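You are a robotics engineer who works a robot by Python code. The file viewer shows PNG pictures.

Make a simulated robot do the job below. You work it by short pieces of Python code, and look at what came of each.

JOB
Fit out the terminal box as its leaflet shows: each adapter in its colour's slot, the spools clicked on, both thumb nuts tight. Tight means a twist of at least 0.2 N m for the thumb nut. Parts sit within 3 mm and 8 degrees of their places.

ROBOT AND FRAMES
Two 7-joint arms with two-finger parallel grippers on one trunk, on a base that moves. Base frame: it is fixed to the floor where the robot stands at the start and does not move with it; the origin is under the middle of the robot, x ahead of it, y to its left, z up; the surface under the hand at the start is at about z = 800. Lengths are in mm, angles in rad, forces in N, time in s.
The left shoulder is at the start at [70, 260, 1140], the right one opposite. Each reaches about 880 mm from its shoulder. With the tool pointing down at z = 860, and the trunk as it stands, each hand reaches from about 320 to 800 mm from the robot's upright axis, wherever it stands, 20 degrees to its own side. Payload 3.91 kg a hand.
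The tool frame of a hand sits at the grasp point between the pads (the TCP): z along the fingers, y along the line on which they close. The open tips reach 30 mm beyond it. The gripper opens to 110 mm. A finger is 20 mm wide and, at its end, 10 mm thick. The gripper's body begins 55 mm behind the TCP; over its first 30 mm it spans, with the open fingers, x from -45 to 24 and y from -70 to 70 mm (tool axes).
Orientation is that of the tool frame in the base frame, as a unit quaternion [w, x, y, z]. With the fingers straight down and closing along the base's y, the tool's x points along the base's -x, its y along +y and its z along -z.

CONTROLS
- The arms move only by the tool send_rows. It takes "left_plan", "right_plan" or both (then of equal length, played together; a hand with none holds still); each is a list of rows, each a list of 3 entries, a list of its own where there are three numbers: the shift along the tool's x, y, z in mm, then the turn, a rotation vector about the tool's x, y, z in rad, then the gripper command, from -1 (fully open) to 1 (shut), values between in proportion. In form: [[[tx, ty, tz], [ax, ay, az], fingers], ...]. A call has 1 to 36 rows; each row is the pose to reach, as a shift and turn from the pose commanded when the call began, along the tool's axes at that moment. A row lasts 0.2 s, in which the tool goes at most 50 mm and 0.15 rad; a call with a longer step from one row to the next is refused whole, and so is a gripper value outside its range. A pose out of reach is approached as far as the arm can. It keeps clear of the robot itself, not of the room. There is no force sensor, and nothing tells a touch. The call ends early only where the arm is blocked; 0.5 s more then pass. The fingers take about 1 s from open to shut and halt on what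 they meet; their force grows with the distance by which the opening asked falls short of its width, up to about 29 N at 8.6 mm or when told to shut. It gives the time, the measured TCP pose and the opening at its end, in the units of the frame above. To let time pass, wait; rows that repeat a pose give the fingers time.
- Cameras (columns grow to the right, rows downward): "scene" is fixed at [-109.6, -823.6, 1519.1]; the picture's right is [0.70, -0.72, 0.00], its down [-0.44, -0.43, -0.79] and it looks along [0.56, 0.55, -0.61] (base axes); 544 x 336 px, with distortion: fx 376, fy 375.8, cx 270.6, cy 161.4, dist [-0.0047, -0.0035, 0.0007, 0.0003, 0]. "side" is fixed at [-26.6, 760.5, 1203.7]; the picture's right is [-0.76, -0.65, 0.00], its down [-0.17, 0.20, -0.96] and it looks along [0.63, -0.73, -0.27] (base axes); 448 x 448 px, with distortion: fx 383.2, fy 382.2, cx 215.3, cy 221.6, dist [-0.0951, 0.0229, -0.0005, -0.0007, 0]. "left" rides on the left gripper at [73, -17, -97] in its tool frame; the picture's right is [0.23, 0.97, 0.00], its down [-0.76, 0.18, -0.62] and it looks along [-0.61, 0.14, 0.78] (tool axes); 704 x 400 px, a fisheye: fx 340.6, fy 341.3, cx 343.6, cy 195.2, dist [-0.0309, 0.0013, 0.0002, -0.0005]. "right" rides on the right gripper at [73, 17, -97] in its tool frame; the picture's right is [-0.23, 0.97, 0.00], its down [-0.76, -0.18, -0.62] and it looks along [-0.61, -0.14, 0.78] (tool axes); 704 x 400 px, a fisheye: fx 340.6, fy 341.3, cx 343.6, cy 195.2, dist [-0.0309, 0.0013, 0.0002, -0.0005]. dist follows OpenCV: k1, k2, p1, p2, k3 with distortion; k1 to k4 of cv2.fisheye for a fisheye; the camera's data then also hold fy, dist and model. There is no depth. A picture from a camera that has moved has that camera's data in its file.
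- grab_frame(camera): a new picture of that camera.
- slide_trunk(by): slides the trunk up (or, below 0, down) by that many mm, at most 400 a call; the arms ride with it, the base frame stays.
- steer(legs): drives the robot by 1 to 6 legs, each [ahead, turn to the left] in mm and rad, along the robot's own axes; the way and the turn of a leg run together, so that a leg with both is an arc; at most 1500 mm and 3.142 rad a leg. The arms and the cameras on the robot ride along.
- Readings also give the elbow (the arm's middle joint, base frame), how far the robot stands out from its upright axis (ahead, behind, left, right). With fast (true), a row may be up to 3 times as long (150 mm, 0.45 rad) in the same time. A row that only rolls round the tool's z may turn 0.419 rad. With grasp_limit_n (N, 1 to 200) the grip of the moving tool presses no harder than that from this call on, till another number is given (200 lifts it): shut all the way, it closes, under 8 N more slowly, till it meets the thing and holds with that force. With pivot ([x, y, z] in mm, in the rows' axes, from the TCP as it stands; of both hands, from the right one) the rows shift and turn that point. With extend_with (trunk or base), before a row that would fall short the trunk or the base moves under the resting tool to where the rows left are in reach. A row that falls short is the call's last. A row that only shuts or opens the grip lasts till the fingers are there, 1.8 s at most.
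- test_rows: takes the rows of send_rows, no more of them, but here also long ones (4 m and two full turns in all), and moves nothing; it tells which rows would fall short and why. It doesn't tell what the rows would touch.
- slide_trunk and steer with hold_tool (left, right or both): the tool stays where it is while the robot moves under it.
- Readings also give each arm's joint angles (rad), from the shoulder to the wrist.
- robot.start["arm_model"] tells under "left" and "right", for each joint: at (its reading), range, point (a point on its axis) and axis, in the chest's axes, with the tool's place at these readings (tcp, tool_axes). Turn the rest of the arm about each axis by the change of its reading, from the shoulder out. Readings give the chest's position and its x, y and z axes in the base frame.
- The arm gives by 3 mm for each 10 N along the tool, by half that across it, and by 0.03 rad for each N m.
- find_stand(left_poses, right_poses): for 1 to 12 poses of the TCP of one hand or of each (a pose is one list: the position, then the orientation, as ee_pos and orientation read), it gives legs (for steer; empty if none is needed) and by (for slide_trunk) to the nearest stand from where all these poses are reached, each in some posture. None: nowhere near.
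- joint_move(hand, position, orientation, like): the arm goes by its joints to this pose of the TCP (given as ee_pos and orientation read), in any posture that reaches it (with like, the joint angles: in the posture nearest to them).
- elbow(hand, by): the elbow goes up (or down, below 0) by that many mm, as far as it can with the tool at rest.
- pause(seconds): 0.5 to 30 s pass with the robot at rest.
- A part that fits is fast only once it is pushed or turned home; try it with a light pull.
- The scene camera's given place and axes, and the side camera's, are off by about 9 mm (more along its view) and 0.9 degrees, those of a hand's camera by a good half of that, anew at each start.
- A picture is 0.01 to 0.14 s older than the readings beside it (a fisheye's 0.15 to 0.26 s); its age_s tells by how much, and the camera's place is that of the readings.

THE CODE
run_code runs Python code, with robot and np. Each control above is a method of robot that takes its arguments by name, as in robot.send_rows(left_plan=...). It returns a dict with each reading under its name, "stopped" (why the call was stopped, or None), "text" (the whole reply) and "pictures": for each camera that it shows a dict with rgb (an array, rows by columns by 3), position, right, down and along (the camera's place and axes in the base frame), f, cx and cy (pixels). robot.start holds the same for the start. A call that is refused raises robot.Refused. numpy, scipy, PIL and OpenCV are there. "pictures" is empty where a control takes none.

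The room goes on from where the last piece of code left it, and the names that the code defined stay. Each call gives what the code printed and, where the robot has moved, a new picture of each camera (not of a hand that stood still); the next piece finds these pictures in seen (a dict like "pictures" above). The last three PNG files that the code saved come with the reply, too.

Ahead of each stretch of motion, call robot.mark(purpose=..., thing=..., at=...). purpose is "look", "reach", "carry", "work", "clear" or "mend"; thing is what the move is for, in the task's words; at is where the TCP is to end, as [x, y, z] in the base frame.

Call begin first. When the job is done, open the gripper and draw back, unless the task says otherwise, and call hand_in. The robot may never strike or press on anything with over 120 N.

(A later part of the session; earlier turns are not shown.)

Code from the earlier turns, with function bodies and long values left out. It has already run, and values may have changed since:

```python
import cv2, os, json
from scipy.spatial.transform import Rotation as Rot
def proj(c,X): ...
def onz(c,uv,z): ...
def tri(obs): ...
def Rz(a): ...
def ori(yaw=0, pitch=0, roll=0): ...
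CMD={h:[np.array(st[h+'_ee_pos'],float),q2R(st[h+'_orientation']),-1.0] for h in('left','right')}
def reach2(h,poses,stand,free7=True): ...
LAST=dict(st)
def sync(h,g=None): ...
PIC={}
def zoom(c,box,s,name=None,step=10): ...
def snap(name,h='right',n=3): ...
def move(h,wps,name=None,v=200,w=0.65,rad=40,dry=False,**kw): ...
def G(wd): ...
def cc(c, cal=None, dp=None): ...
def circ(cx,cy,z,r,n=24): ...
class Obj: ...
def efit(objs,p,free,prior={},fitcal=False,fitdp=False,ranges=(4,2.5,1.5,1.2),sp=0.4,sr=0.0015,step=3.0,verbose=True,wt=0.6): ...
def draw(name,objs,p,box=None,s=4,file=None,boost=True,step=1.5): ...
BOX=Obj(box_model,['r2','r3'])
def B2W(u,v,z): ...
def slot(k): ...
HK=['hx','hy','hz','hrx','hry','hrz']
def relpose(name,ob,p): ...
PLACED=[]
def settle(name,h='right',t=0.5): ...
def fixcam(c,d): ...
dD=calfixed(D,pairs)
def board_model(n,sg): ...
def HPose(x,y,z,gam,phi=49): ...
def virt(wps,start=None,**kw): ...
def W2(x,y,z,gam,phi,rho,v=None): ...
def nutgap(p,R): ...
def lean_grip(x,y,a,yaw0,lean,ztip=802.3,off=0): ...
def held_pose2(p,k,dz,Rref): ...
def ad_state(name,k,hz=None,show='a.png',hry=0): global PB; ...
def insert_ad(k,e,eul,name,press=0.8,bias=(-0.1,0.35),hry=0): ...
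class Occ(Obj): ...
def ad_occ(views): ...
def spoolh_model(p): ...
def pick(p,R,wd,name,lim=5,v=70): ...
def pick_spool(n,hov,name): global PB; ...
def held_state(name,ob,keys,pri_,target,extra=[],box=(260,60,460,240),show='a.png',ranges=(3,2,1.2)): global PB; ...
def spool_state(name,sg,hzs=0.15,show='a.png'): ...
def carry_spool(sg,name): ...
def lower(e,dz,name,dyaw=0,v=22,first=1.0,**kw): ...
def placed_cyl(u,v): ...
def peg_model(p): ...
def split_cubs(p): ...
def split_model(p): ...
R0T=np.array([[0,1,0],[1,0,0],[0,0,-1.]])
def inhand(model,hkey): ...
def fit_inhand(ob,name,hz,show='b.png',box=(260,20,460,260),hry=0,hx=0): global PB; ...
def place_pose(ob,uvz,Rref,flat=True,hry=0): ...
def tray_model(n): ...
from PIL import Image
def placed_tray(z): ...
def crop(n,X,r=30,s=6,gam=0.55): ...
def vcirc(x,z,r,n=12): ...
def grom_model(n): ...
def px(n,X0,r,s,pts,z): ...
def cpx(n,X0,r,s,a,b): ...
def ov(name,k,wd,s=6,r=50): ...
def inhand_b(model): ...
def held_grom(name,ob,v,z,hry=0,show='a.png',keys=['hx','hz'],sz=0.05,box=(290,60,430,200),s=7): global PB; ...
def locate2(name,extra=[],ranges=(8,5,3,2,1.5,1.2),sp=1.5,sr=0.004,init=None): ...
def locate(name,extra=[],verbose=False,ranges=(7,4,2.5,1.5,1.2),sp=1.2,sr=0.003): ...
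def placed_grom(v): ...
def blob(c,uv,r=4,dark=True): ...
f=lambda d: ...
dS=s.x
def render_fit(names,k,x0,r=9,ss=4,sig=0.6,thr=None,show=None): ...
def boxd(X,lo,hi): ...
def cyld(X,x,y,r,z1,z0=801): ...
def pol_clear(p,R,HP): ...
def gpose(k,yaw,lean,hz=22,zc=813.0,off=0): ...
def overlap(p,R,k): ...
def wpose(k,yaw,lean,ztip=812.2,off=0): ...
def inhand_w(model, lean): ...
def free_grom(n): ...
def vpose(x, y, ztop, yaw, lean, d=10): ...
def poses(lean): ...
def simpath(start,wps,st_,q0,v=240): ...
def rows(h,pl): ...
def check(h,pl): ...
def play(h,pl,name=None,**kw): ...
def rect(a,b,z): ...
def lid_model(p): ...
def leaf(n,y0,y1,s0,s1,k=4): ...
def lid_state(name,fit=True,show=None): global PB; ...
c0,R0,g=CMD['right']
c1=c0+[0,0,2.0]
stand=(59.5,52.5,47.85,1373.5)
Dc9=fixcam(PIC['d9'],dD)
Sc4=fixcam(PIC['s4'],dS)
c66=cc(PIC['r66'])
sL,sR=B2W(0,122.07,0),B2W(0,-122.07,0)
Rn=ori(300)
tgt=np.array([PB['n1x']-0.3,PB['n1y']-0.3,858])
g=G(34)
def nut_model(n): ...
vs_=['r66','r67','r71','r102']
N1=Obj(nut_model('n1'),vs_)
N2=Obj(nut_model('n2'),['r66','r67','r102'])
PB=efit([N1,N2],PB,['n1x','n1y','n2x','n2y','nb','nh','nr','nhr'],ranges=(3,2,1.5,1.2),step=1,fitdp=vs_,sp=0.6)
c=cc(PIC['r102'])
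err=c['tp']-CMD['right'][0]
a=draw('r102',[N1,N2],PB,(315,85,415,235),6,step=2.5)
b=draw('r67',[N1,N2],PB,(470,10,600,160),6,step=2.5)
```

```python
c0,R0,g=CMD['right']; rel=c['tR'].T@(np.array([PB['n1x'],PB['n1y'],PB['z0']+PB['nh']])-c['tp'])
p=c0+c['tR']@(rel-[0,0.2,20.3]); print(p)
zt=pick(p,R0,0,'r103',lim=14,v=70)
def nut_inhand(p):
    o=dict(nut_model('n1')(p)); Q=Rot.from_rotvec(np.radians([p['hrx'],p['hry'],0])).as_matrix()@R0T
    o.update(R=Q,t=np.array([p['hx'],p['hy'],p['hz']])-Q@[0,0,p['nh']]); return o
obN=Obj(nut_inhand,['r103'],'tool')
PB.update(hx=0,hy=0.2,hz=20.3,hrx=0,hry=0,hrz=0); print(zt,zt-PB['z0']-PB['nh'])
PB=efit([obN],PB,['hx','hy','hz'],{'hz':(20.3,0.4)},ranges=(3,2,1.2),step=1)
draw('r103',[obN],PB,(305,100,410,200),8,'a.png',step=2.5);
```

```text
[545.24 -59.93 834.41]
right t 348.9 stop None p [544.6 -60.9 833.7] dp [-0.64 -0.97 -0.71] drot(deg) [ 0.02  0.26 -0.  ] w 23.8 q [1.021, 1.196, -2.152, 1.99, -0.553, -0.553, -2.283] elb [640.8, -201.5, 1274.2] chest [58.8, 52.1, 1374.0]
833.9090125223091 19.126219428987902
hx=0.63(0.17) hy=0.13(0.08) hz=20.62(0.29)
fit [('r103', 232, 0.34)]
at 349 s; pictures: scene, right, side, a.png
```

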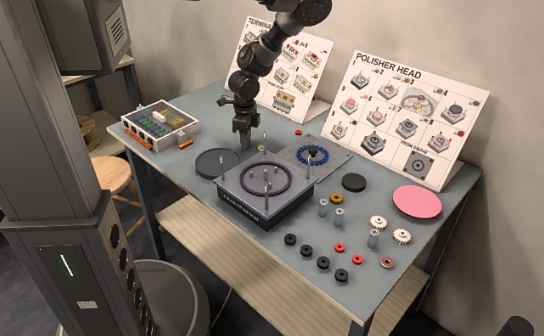

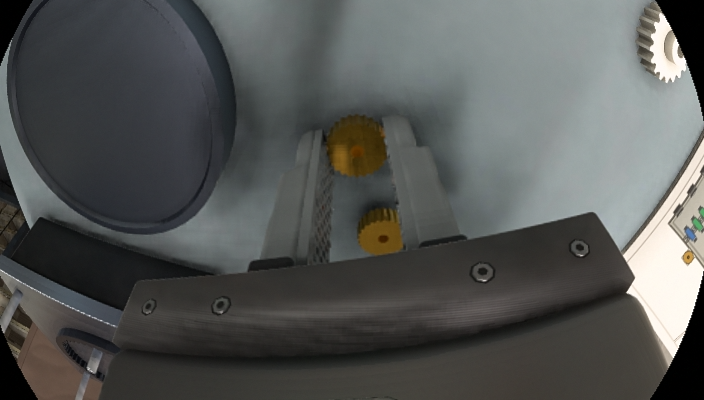

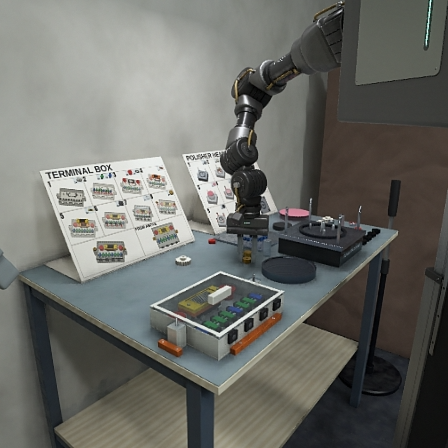

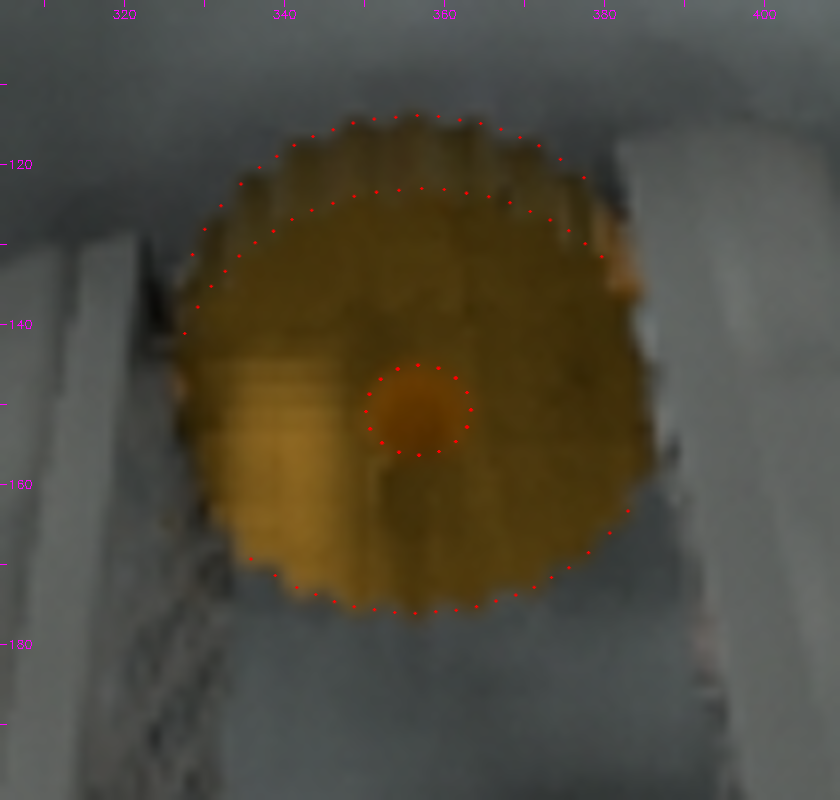

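```python
PB.update(hz=19.9); PB=efit([obN],PB,['hx','hy'],{},ranges=(2,1.2),step=1)
YS=372; R=ori(YS); p=np.array([sL[0],sL[1],857+23+PB['nh']])-R@np.array([PB['hx'],PB['hy'],PB['hz']])+[-0.3,-0.5,0]; print(p)
robot.mark(purpose='carry',thing='thumb nut',at=[float(sL[0]),float(sL[1]),891.])
c0,R0,g=CMD['right']
wps=[(c0+[0,0,60],R0,g,140),((500,90,925),ori(325),g),((p[0]+3,p[1]-8,928),R,g),(p,R,g,100)]
pl,Q=simpath(CMD['right'],wps,stand,LAST['right_joint angles']); print(Q[:,6].round(2),Q[:,7].max())
if move('right',wps,v=230,w=0.7):
    settle('r104')
    obN.views=['r104']
    im=draw('r104',[obN],PB,(200,20,520,260),4,'a.png',step=2.5)
```

```text
hx=1.03(0.05) hy=0.17(0.07)
fit [('r103', 232, 0.38)]
[405.97 347.71 913.63]
[-2.3  -2.25 -2.18 -2.09 -2.02 -1.97 -1.99 -2.04 -2.12 -2.21 -2.33 -2.45 -2.56 -2.58] 0.00015254062546904518
right t 352.7 stop None p [405.9 347.2 914.9] dp [-0.07 -0.51  1.27] drot(deg) [-0.13  0.1   0.29] w 23.8 q [1.375, 0.093, -2.009, 1.585, -1.119, -0.199, -2.599] elb [551.2, 200.7, 1285.4] chest [59.4, 52.6, 1372.7]
at 353 s; pictures: scene, right, side, a.png
```

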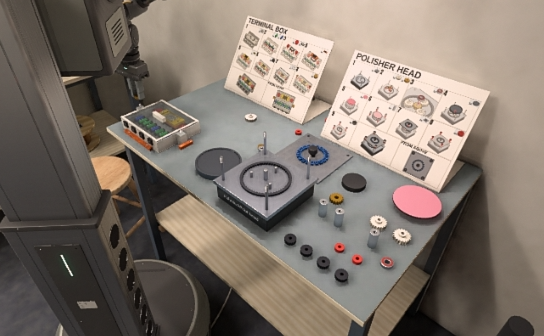

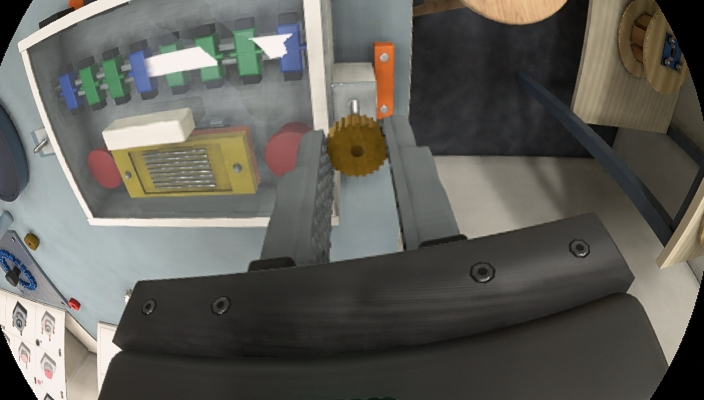

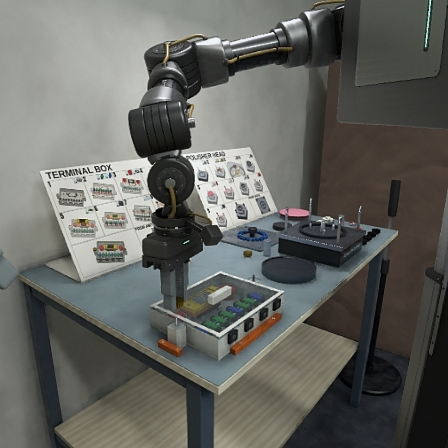

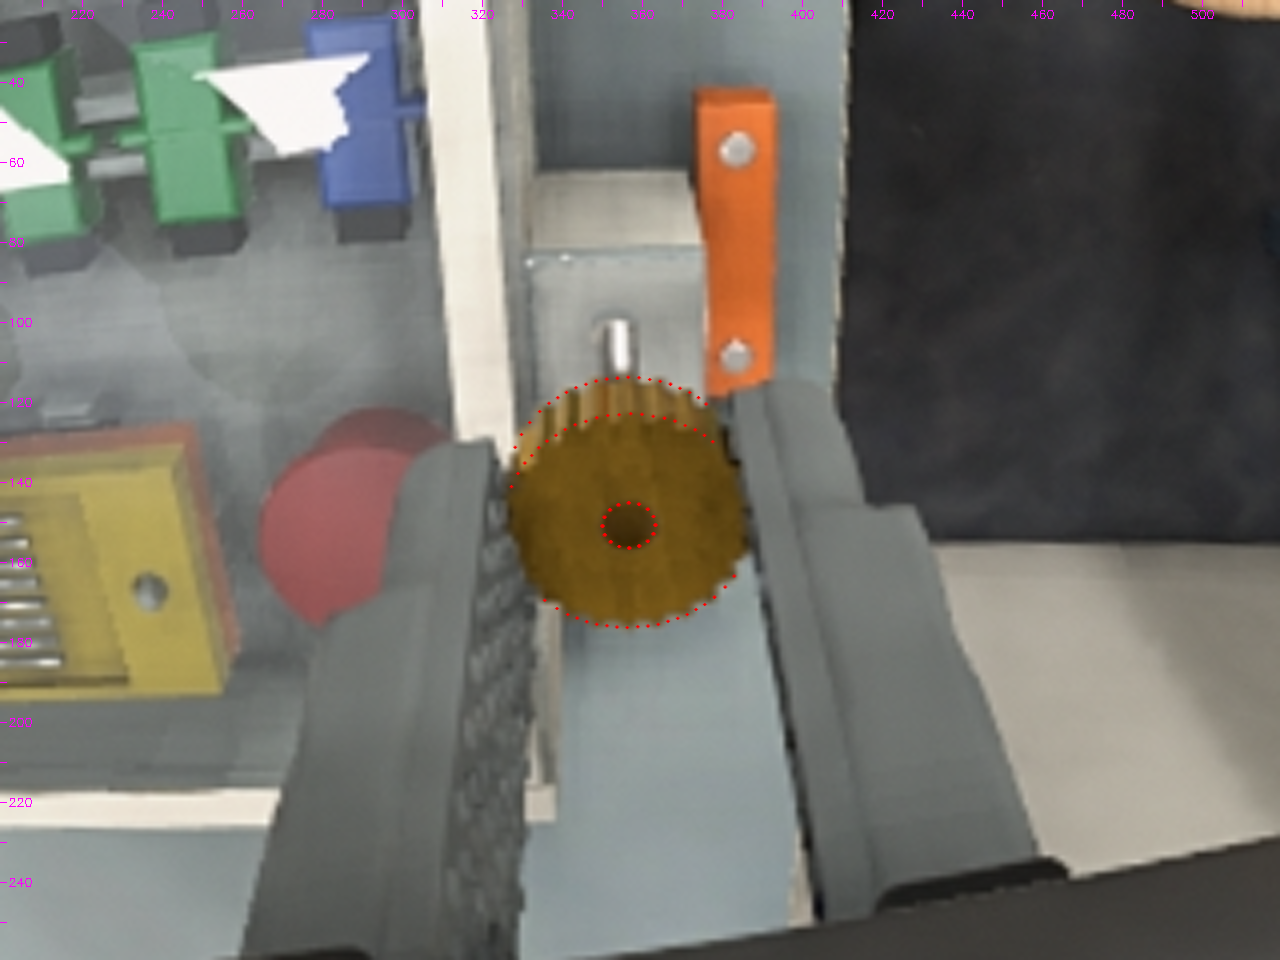

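```python
def lidp_model(p):
    o=dict(lid_model(p)); a,b,f,z=p['La'],p['Lb2'],p['Lf'],p['Lz']; z0=p['Lz']-0.3; bi=p['Lb']
    o['cubs']=[[-p['Lhw']/2,p['Lhw']/2,-p['Lhl']/2,p['Lhl']/2,z0,p['Lhz']],[a-f,a,-b,b,z0,z],[-a,-a+f,-b,b,z0,z],[-a+f,a-f,bi-f,bi,z0,z],[-a+f,a-f,-bi,-bi+f,z0,z]]
    o.update(R=Rz(p['byaw']+p['lyaw']),t=B2W(p['lu'],p['lv'],p['lz'])); return o
PB.update(Lb2=110.3,lu=0,lv=0,lyaw=0,lz=843.2)
LIDP=Obj(lidp_model,[])
snap('r104b',n=8)
vs_=['r101','r104b']
for o in PLACED+[LIDP,BOX]: o.views=list(vs_)
obN.views=['r104b']; obN.passive=True
PB=efit([BOX,LIDP,obN]+PLACED,PB,['lu','lv','lyaw','lz','Lb2','Lb'],ranges=(5,3,2,1.5,1.2),fitdp=vs_,sp=1.2,sr=0.003,step=2)
obN.passive=False
def nut_state(name,stud,fit=['hx','hy'],loc=True,show='a.png',box=(290,40,430,200)):
    global PB
    obN.views=[name]
    if fit: PB=efit([obN],PB,fit,{},ranges=(2.5,1.8,1.2),step=1,verbose=False)
    if loc: locate(name,[obN,LIDP]+PLACED)
    t,Rr,c=relpose(name,obN,PB); e=t-[0,stud*PB['sv'],0]
    print('in hand',np.array([PB[a] for a in HK[:3]]),'| nut bottom',e,'tilt',np.degrees(Rr[:2,2]),'| tool-cmd',c['tp']-PIC[name]['cmd'][0],np.degrees(Rot.from_matrix(c['tR']@PIC[name]['cmd'][1].T).as_rotvec()))
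    if show: draw(name,[BOX,obN,LIDP]+PLACED,PB,box,6,show,step=3)
    return e
e=nut_state('r104b',1,loc=False)
draw('r104b',[BOX,obN,LIDP]+PLACED,PB,(10,0,420,240),3,'b.png',step=3);
```

```text
lu=-0.44(0.03) lv=-0.38(0.05) lyaw=0.04(0.03) lz=843.23(0.06) Lb2=110.27(0.15) Lb=108.21(0.05)
r101 dp-prior [ 0.12  0.22  0.48  0.04  0.32 -0.2 ]
r104b dp-prior [-0.35  1.24 -0.28  0.08  0.01 -0.14]
fit [('r101', 404, 0.36), ('r104b', 516, 0.4), ('r101', 929, 0.16), ('r104b', 1052, 0.18), ('r101', 13, 0.52), ('r104b', 138, 0.48), ('r101', 105, 0.48), ('r104b', 119, 0.47), ('r101', 96, 0.52), ('r104b', 98, 0.49), ('r101', 98, 0.43), ('r104b', 138, 0.4), ('r101', 97, 0.33), ('r104b', 139, 0.28), ('r101', 92, 0.4), ('r104b', 125, 0.31), ('r104b', 132, 0.34), ('r101', 88, 0.35), ('r104b', 109, 0.26), ('r104b', 57, 0.43), ('r101', 7, 0.46), ('r104b', 50, 0.24), ('r104b', 19, 0.92), ('r101', 110, 0.35), ('r104b', 108, 0.31), ('r101', 291, 0.29), ('r104b', 353, 0.24), ('r101', 49, 0.43), ('r101', 50, 0.37), ('r104b', 53, 0.29), ('r101', 19, 0.11), ('r104b', 50, 0.29), ('r101', 20, 0.26)]
in hand [ 1.04  0.21 19.9 ] | nut bottom [ -0.51   0.53 880.25] tilt [0.09 0.04] | tool-cmd [-0.15  1.01  0.25] [-0.04  0.09 -0.21]
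at 353 s; pictures: a.png, b.png
```

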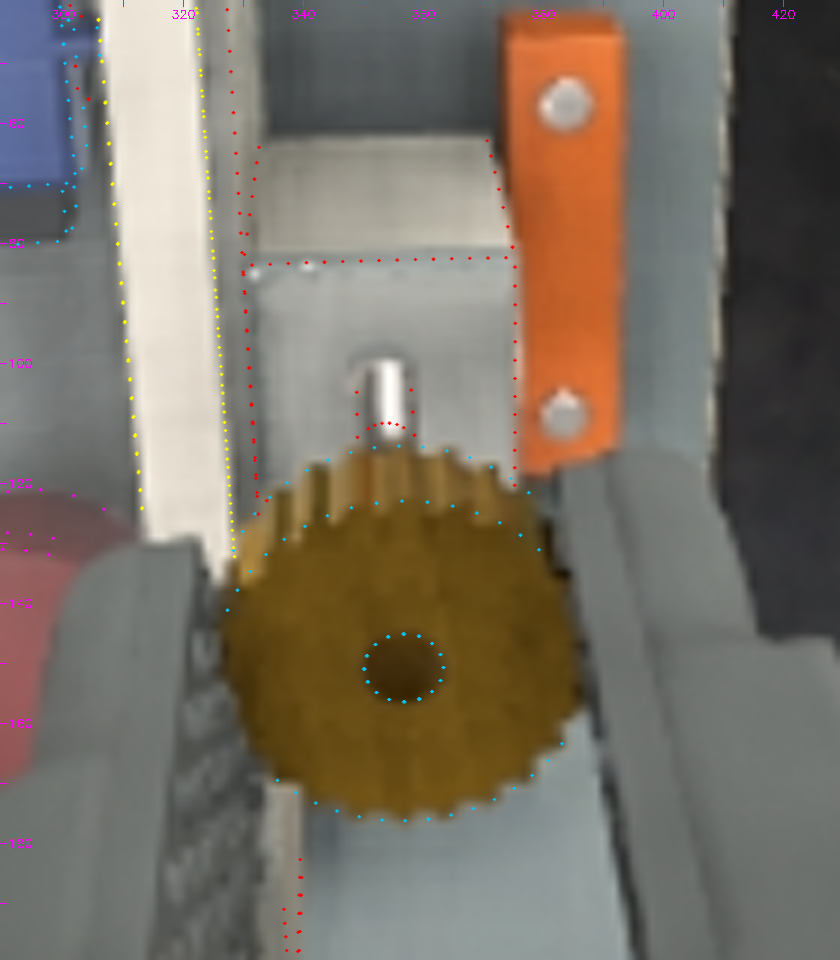

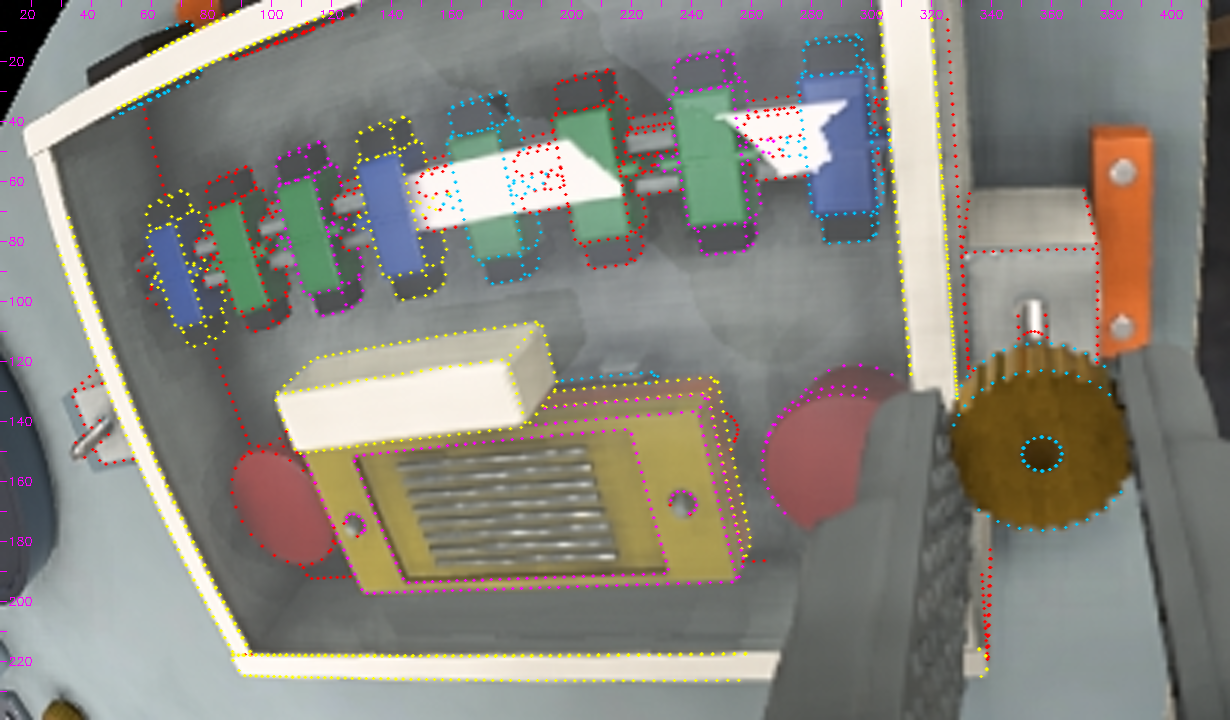

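```python
for n in['d9','d4']:
    Dn=fixcam(PIC[n],dD); g=PIC[n]['rgb'].astype(np.float32).mean(2)
    zs=np.arange(838,866,1.0)
    for s_,nm in((sL,'L'),(sR,'R')):
        uv=proj(Dn,np.c_[np.full(len(zs),s_[0]),np.full(len(zs),s_[1]),zs]); print(n,nm,uv[[0,4,9,19,24]].round(1).tolist())
ims=[]
for n in['d9','d4']:
    Dn=fixcam(PIC[n],dD)
    for s_ in(sL,sR):
        u,v=proj(Dn,np.array([[s_[0],s_[1],850]]))[0].astype(int); im=zoom(Dn,(u-12,v-14,u+12,v+14),14)
        for z in(842.3,847.2,857,860):
            a,b=proj(Dn,np.array([[s_[0],s_[1],z]]))[0]; cv2.circle(im,(int((a-u+12.5)*14),int((b-v+14.5)*14)),2,(255,0,0),-1)
        ims.append(im)
c=cc(PIC['r104b']); im=zoom(c,(24,130,64,170),12)
for z in(842.3,847.2,857,860):
    a,b=proj(c,np.array([B2W(0,-122.07,z)]))[0]; cv2.circle(im,(int((a-24+.5)*12),int((b-130+.5)*12)),2,(255,0,0),-1)
c=cc(PIC['r101']); im2=zoom(c,(360,175,400,215),12)
for z in(842.3,847.2,857,860):
    a,b=proj(c,np.array([B2W(0,-122.07,z)]))[0]; cv2.circle(im2,(int((a-360+.5)*12),int((b-175+.5)*12)),2,(255,0,0),-1)
Image.fromarray(np.hstack(ims)).save('a.png'); Image.fromarray(np.hstack([im,im2])).save('b.png')
```

```text
d9 L [[176.8, 326.4], [176.8, 324.5], [176.7, 322.0], [176.6, 317.0], [176.6, 314.5]]
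d9 R [[252.7, 282.2], [252.8, 280.6], [252.9, 278.5], [253.1, 274.5], [253.2, 272.4]]
d4 L [[176.8, 326.4], [176.8, 324.5], [176.7, 322.0], [176.6, 317.0], [176.6, 314.5]]
d4 R [[252.7, 282.2], [252.8, 280.6], [252.9, 278.5], [253.1, 274.5], [253.2, 272.4]]
at 353 s; pictures: a.png, b.png
```

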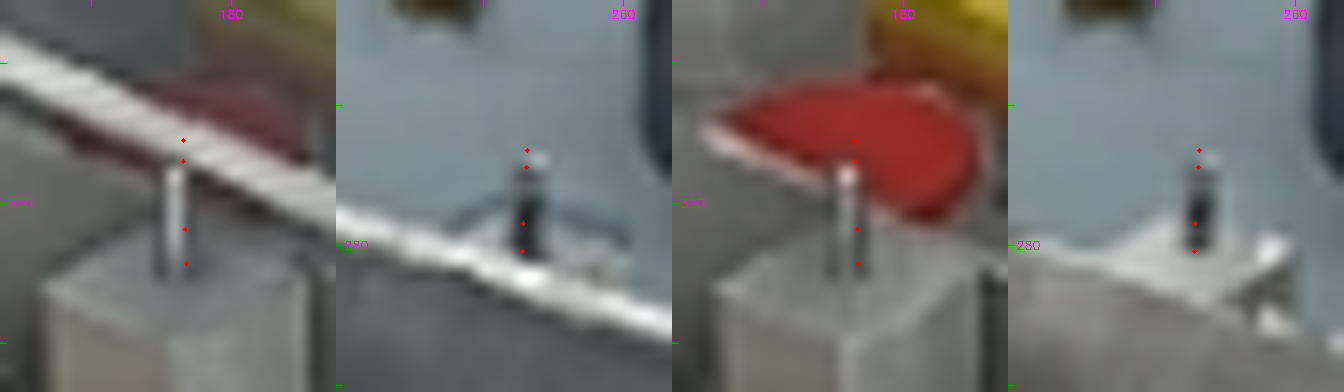

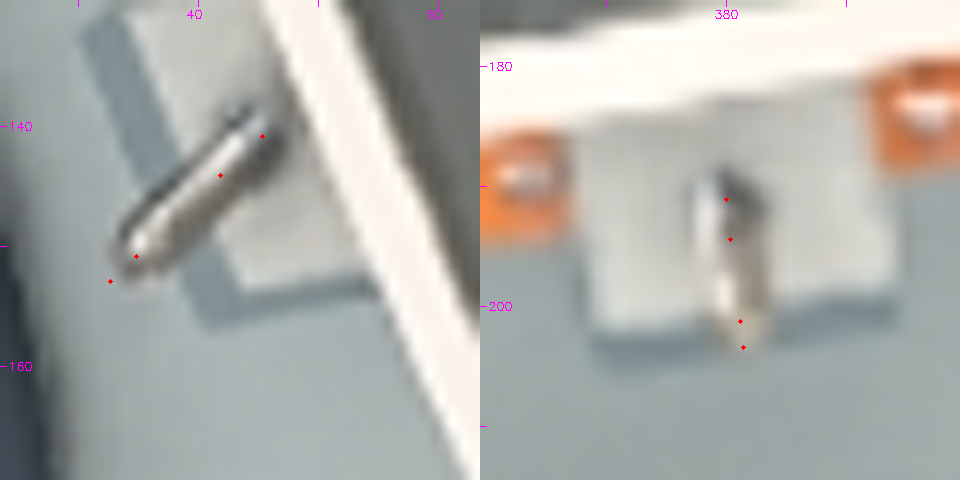

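```python
c0,R0,g=CMD['right']; d=Rz(PB['byaw'])@np.array([0.5,-0.45,0])
pl=[(c0+d-[0,0,dz],R0,g) for dz in(6,14,19,21.5,23.5,25.5)]
play('right',pl); settle('r105')
e=nut_state('r105',1,fit=['hx','hy'])
```

```text
right t 354.7 stop None p [406.  347.7 889.1] dp [-0.48  0.43  0.97] drot(deg) [-0.01  0.11 -0.07] w 23.8 q [1.33, 0.084, -2.035, 1.524, -1.077, -0.216, -2.642] elb [547.1, 198.5, 1269.0] chest [59.2, 52.5, 1371.5]
in hand [ 1.02  0.2  19.9 ] | nut bottom [  0.15  -0.13 854.95] tilt [0.05 0.01] | tool-cmd [-0.03  0.79  0.45] [-0.01  0.05 -0.17]
at 355 s; pictures: scene, right, side, a.png
```

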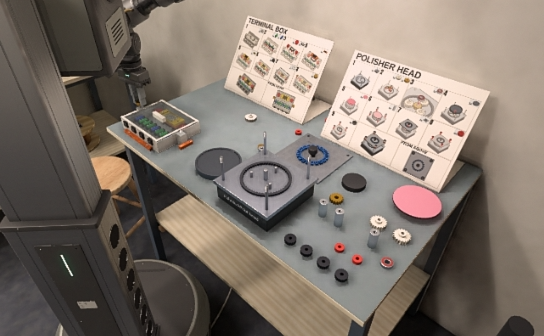

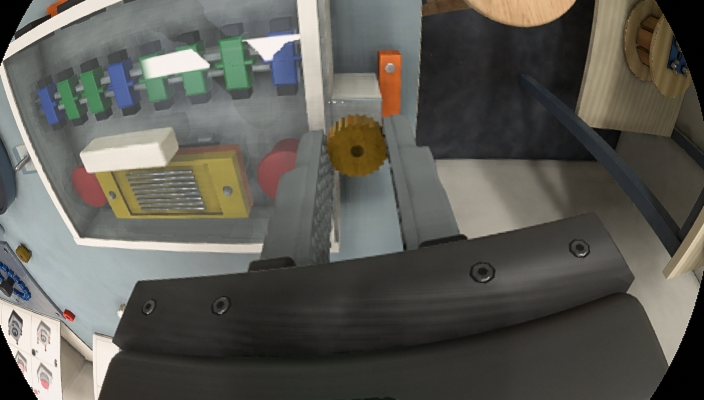

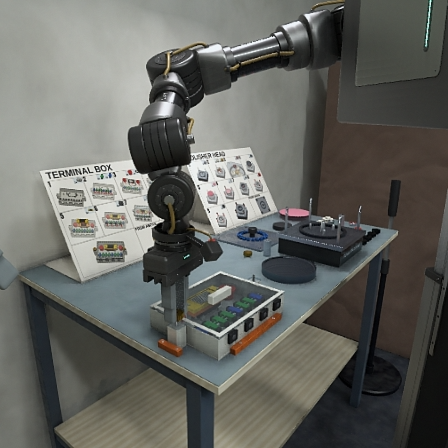

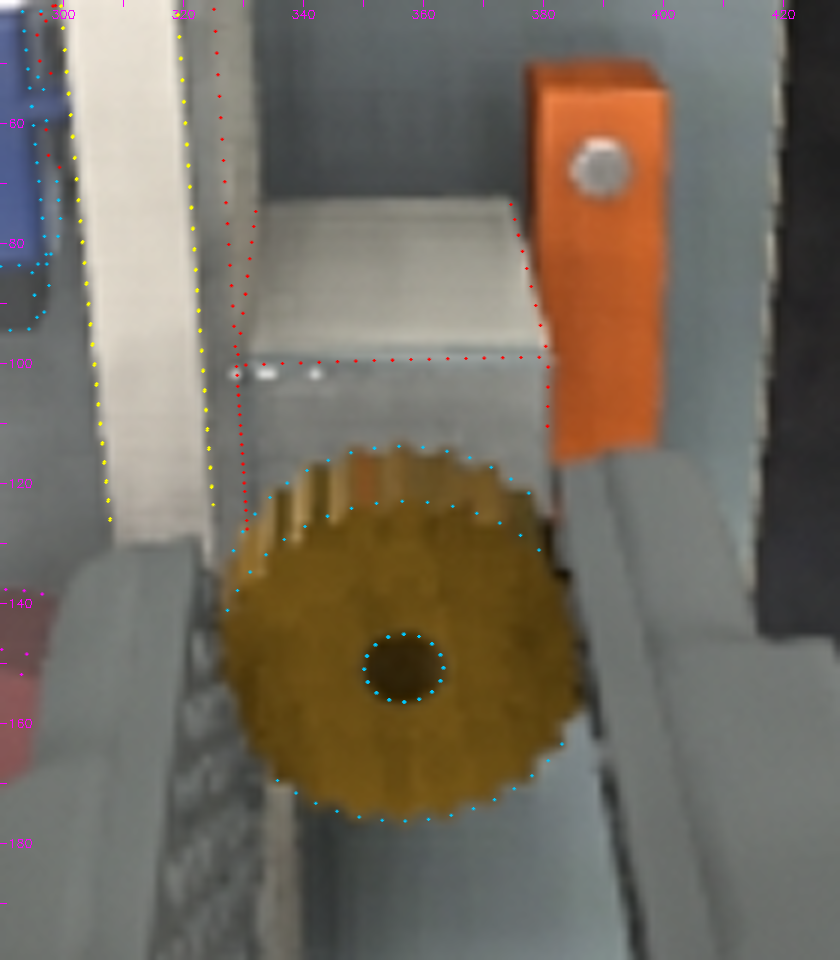

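```python
robot.mark(purpose='work',thing='thumb nut',at=[float(sL[0]),float(sL[1]),881.])
c0,R0,g=CMD['right']
play('right',[(c0+[-0.1,0.1,-2],R0,g),(c0+[-0.1,0.1,-4],R0,g)]); settle('r106')
e=nut_state('r106',1,fit=['hx','hy'])
```

```text
right t 356.0 stop None p [406.3 348.2 883.3] dp [-0.08  0.83 -0.83] drot(deg) [-0.14  0.22 -0.07] w 23.8 q [1.321, 0.08, -2.039, 1.51, -1.07, -0.216, -2.651] elb [544.3, 199.7, 1266.4] chest [59.4, 52.6, 1371.5]
in hand [ 0.9   0.18 19.9 ] | nut bottom [ -0.12   0.33 850.4 ] tilt [0.1  0.07] | tool-cmd [-0.3   1.17 -0.1 ] [-0.07  0.1  -0.18]
at 357 s; pictures: scene, right, side, a.png
```

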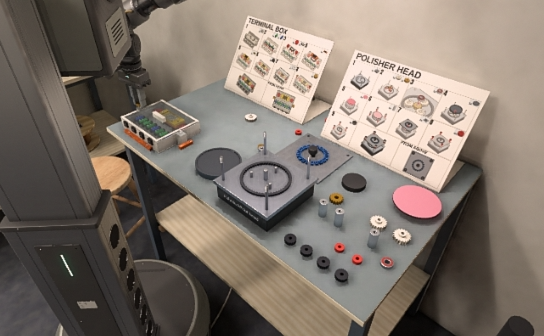

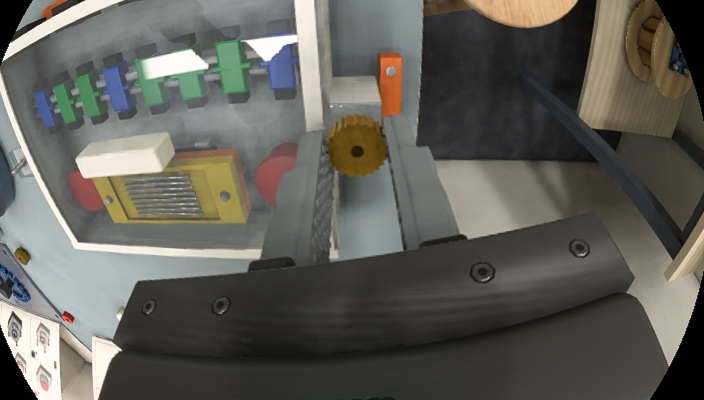

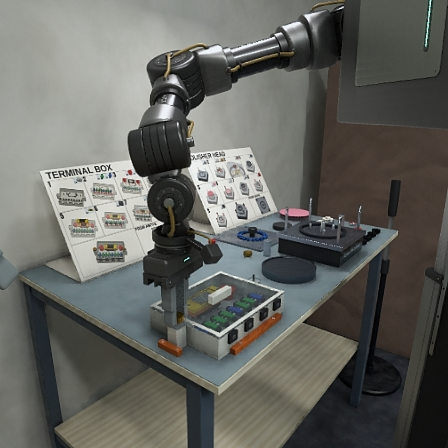

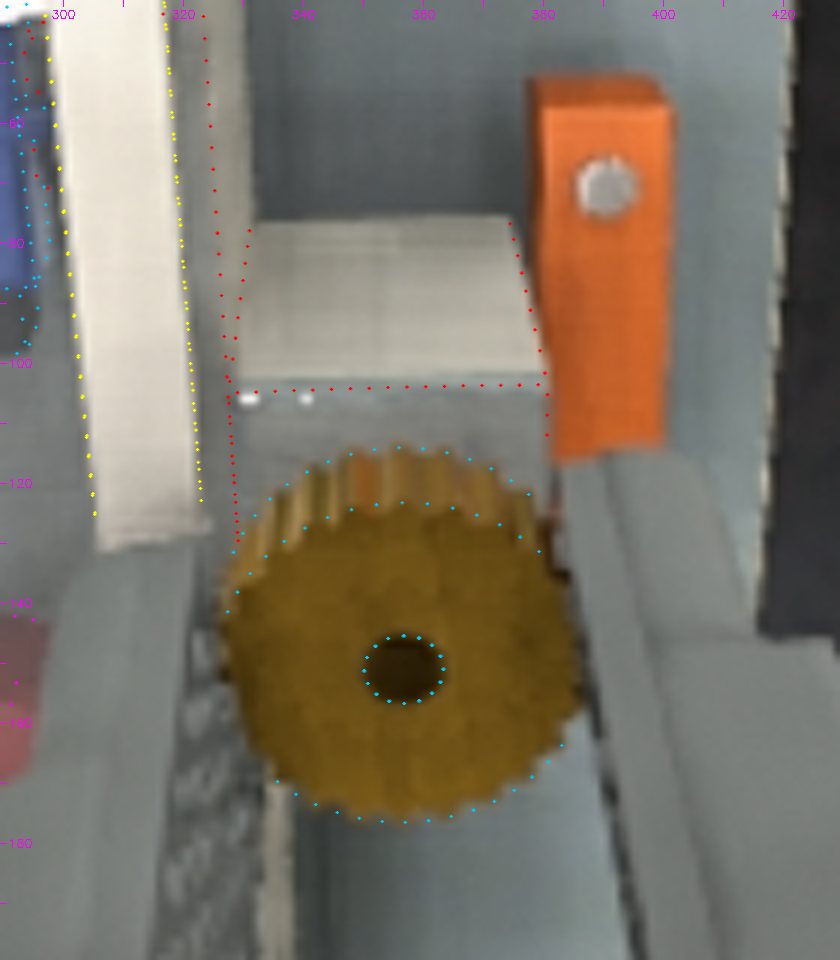

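```python
c0,R0,g=CMD['right']
play('right',[(c0+[0.05,-0.1,-1.6],R0,g),(c0+[0.05,-0.15,-3.2],R0,g)]); settle('r107')
e=nut_state('r107',1,fit=['hx','hy'])
```

```text
right t 357.1 stop None p [406.3 348.2 883.2] dp [-0.13  0.98  2.27] drot(deg) [-0.13  0.1  -0.07] w 23.8 q [1.321, 0.079, -2.039, 1.506, -1.07, -0.216, -2.651] elb [544.3, 199.7, 1266.4] chest [59.5, 52.5, 1371.9]
in hand [ 0.85  0.15 19.9 ] | nut bottom [ -0.19   0.35 850.52] tilt [-0.08 -0.07] | tool-cmd [-0.58  1.28  3.22] [ 0.07 -0.08 -0.18]
at 358 s; pictures: scene, side, a.png
```

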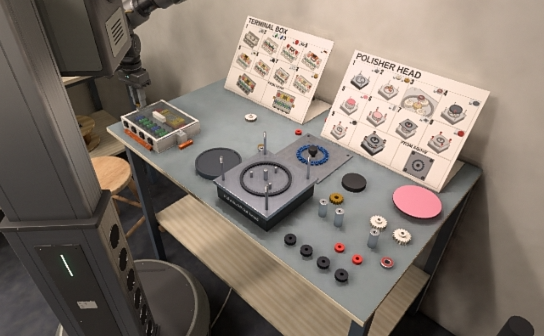

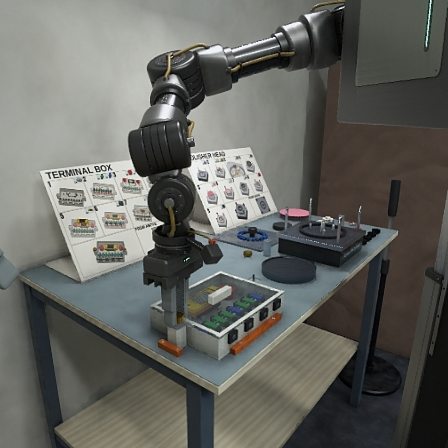

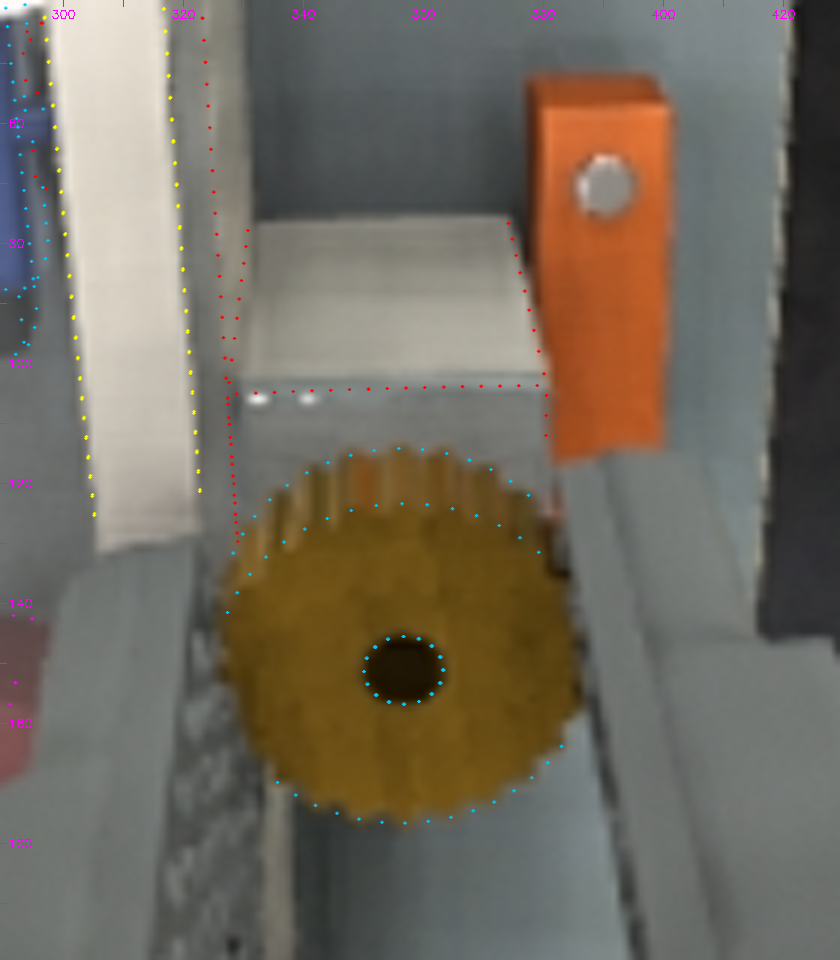

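```python
def roll_plan(ang,dz0=0,dz1=0,piv=(0,0),g=None,stepmax=0.41,ramp=True):
    # ang>0: clockwise from above (about the tool's z); piv: axis in tool x,y; dz: world z change at the start and along the way
    c0,R0,g0=CMD['right']; g=g0 if g is None else g; pv=np.array([piv[0],piv[1],0.]); A=c0+R0@pv
    n=int(np.ceil(abs(ang)/stepmax+(1 if ramp and abs(ang)>1 else 0))); w=np.ones(n)
    if ramp and n>3: w[0]=w[-1]=0.5
    s=np.cumsum(w)/w.sum(); pl=[]
    for f in s:
        R=R0@Rot.from_rotvec([0,0,ang*f]).as_matrix(); pl.append((A-R@pv+[0,0,dz0+dz1*f],R,g))
    return pl
pl=roll_plan(np.radians(305),dz0=1.2,piv=(0.87,0.15)); print(len(pl),check('right',pl))
try:
    play('right',pl)
except robot.Refused as ex:
    print('refused',ex); play('right',pl,fast=True)
settle('r108')
e=nut_state('r108',1,fit=['hx','hy'],box=(270,40,450,220))
```

```text
14 every row is in reach
right t 360.8 stop None p [405.7 347.7 883.5] dp [-0.32 -0.23  1.37] drot(deg) [ 0.06 -0.1   0.16] w 22.6 q [1.159, 0.131, -1.751, 1.454, -1.29, -0.377, 2.543] elb [545.3, 175.0, 1215.7] chest [58.2, 52.7, 1373.4]
in hand [-0.38  0.04 19.9 ] | nut bottom [  0.38   0.05 849.33] tilt [-0.07  0.01] | tool-cmd [-0.57 -0.07  0.83] [-0.01 -0.07  0.11]
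at 361 s; pictures: scene, right, side, a.png
```

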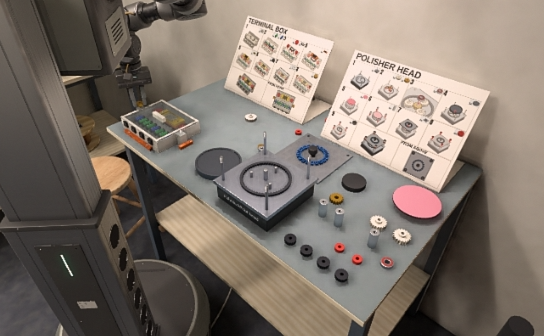

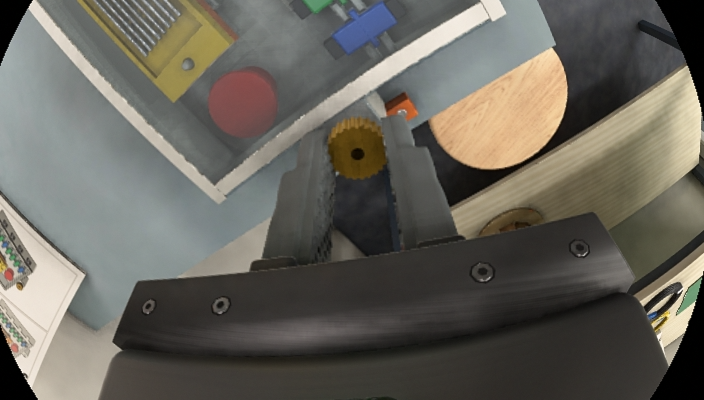

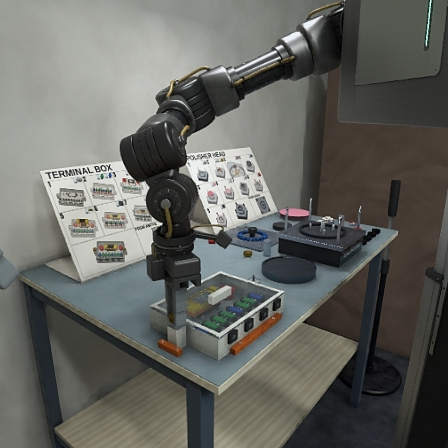

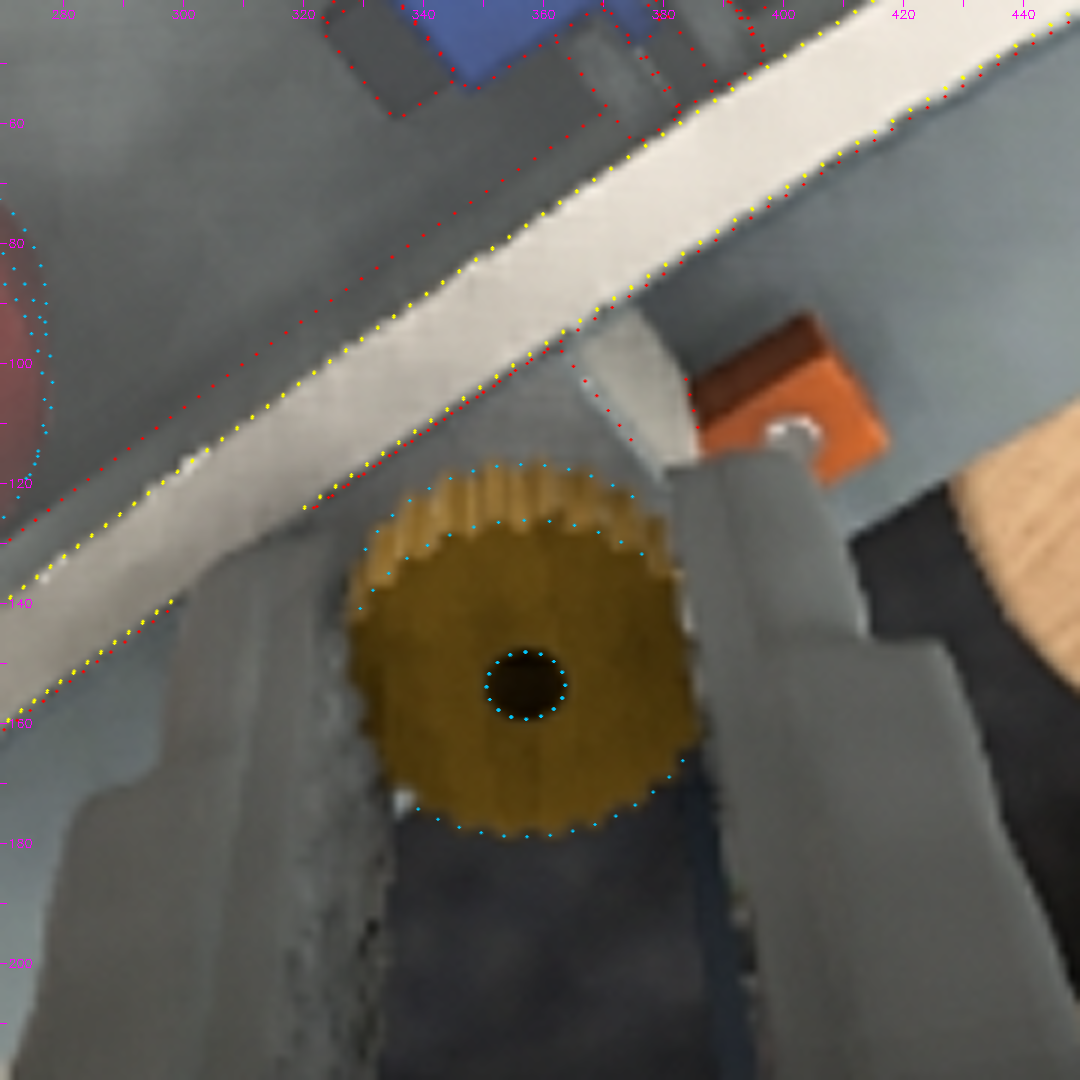

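```python
def nut_onstud(stud):
    def m(p):
        o=dict(nut_model('n1')(p)); o.update(R=np.eye(3),t=B2W(p['nu'],stud*p['sv']+p['nv'],p['nzb'])); return o
    return m
PB.update(nu=0,nv=0,nzb=849.5)
NS={1:Obj(nut_onstud(1),[]),-1:Obj(nut_onstud(-1),[])}
def nut_height(name,stud,show=None):
    global PB
    ob=NS[stud]; ob.views=[name]; ob.passive=True; BOX.views=[name]
    for o in PLACED+[LIDP]: o.views=[name]
    efit([BOX,ob,LIDP]+PLACED,PB,[],fitdp=[name],ranges=(7,4,2.5,1.5,1.2),sp=1.2,sr=0.003,verbose=False); ob.passive=False
    PB=efit([ob],PB,['nu','nv','nzb'],{'nu':(0,0.12),'nv':(0,0.12)},ranges=(4,2.5,1.8,1.2),step=1,verbose=False)
    c=cc(PIC[name]); rel=c['tR'].T@(B2W(0,stud*PB['sv'],PB['nzb']+PB['nh'])-c['tp'])
    print(name,'nut bottom',round(PB['nzb'],2),np.round([PB['nu'],PB['nv']],2),'in tool',rel,'| tool-cmd',c['tp']-PIC[name]['cmd'][0],np.degrees(Rot.from_matrix(c['tR']@PIC[name]['cmd'][1].T).as_rotvec()),'w',PIC[name]['rd']['right_width'])
    if show: draw(name,[BOX,ob,LIDP]+PLACED,PB,(270,40,450,220),5,show,step=3)
for n in['r106','r107','r108']: nut_height(n,1)
def stroke(ctr,ztcp,ang=305,dz=-0.8,name=None,lim=14,back=None):
    c0,R0,g0=CMD['right']; go=G(32); a=np.radians(ang); b=np.radians(ang if back is None else back); keepc=CMD['right']
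    pl=[(c0,R0,go)]; p1=np.array([ctr[0],ctr[1],ztcp])
    CMD['right']=[c0,R0,go]; rb=roll_plan(-b); n=len(rb); rb=[(p+(p1-c0)*(i+1)/n,R,g) for i,(p,R,g) in enumerate(rb)]
    pl+=rb+[(p1,rb[-1][1],go),(p1,rb[-1][1],1.0)]
    CMD['right']=[p1,rb[-1][1],1.0]; pl+=roll_plan(a,dz1=dz); CMD['right']=keepc
    t=check('right',pl)
    if 'every row is in reach' not in t: print(t); return
    play('right',pl,grasp_limit_n=lim); return settle(name)
stroke(sL[:2]+[0.3,-0.6],882.0,name='r109')
nut_height('r109',1,'a.png')
```

```text
r106 nut bottom 850.0 [0.12 0.29] in tool [ 0.88 -0.18 20.29] | tool-cmd [-0.29  1.17 -0.11] [-0.07  0.1  -0.18] w 23.8
r107 nut bottom 850.03 [0.08 0.29] in tool [ 0.71 -0.22 20.39] | tool-cmd [-0.58  1.28  3.22] [ 0.07 -0.07 -0.18] w 23.7
r108 nut bottom 849.71 [ 0.21 -0.13] in tool [-0.18  0.35 19.52] | tool-cmd [-0.57 -0.07  0.83] [-0.01 -0.07  0.11] w 22.6
right t 369.8 stop None p [404.2 348.  882.8] dp [-1.32  0.43  1.6 ] drot(deg) [ 0.16 -0.03  0.41] w 23.4 q [1.161, 0.133, -1.758, 1.463, -1.281, -0.379, 2.545] elb [545.3, 174.1, 1216.8] chest [60.1, 53.0, 1373.9]
r109 nut bottom 848.81 [ 0.22 -0.06] in tool [ 0.28  0.36 18.93] | tool-cmd [0.11 0.68 0.27] [ 0.12 -0.08  0.24] w 23.4
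at 370 s; pictures: scene, side, a.png
```

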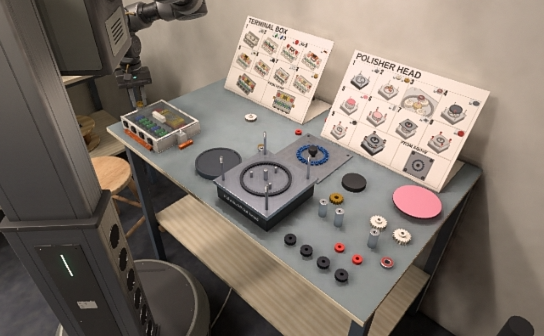

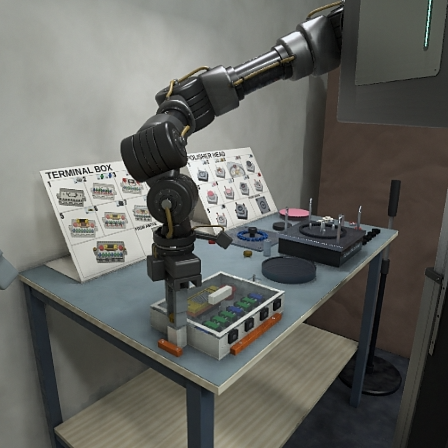

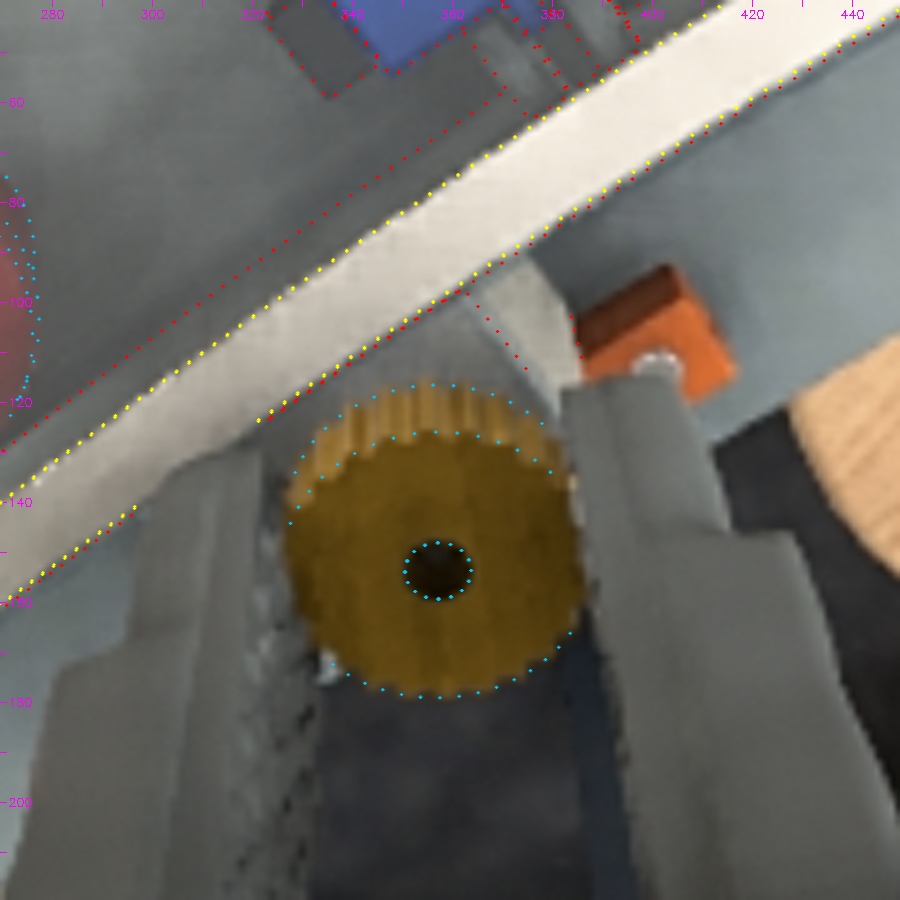

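```python
stroke(sL[:2]+[0.3,-0.6],881.6,name='r110',dz=-0.85)
nut_height('r110',1,'a.png')
```

```text
right t 378.7 stop None p [405.5 346.9 882.7] dp [-0.02 -0.67  1.95] drot(deg) [ 0.   0.  -0.1] w 24.2 q [1.178, 0.129, -1.789, 1.463, -1.258, -0.356, 2.559] elb [545.5, 176.5, 1222.4] chest [58.4, 52.7, 1374.3]
r110 nut bottom 848.13 [ 0.16 -0.15] in tool [-0.03  0.36 20.58] | tool-cmd [0.01 0.39 1.68] [ 0.13 -0.02  0.02] w 24.2
at 379 s; pictures: scene, side, a.png
```

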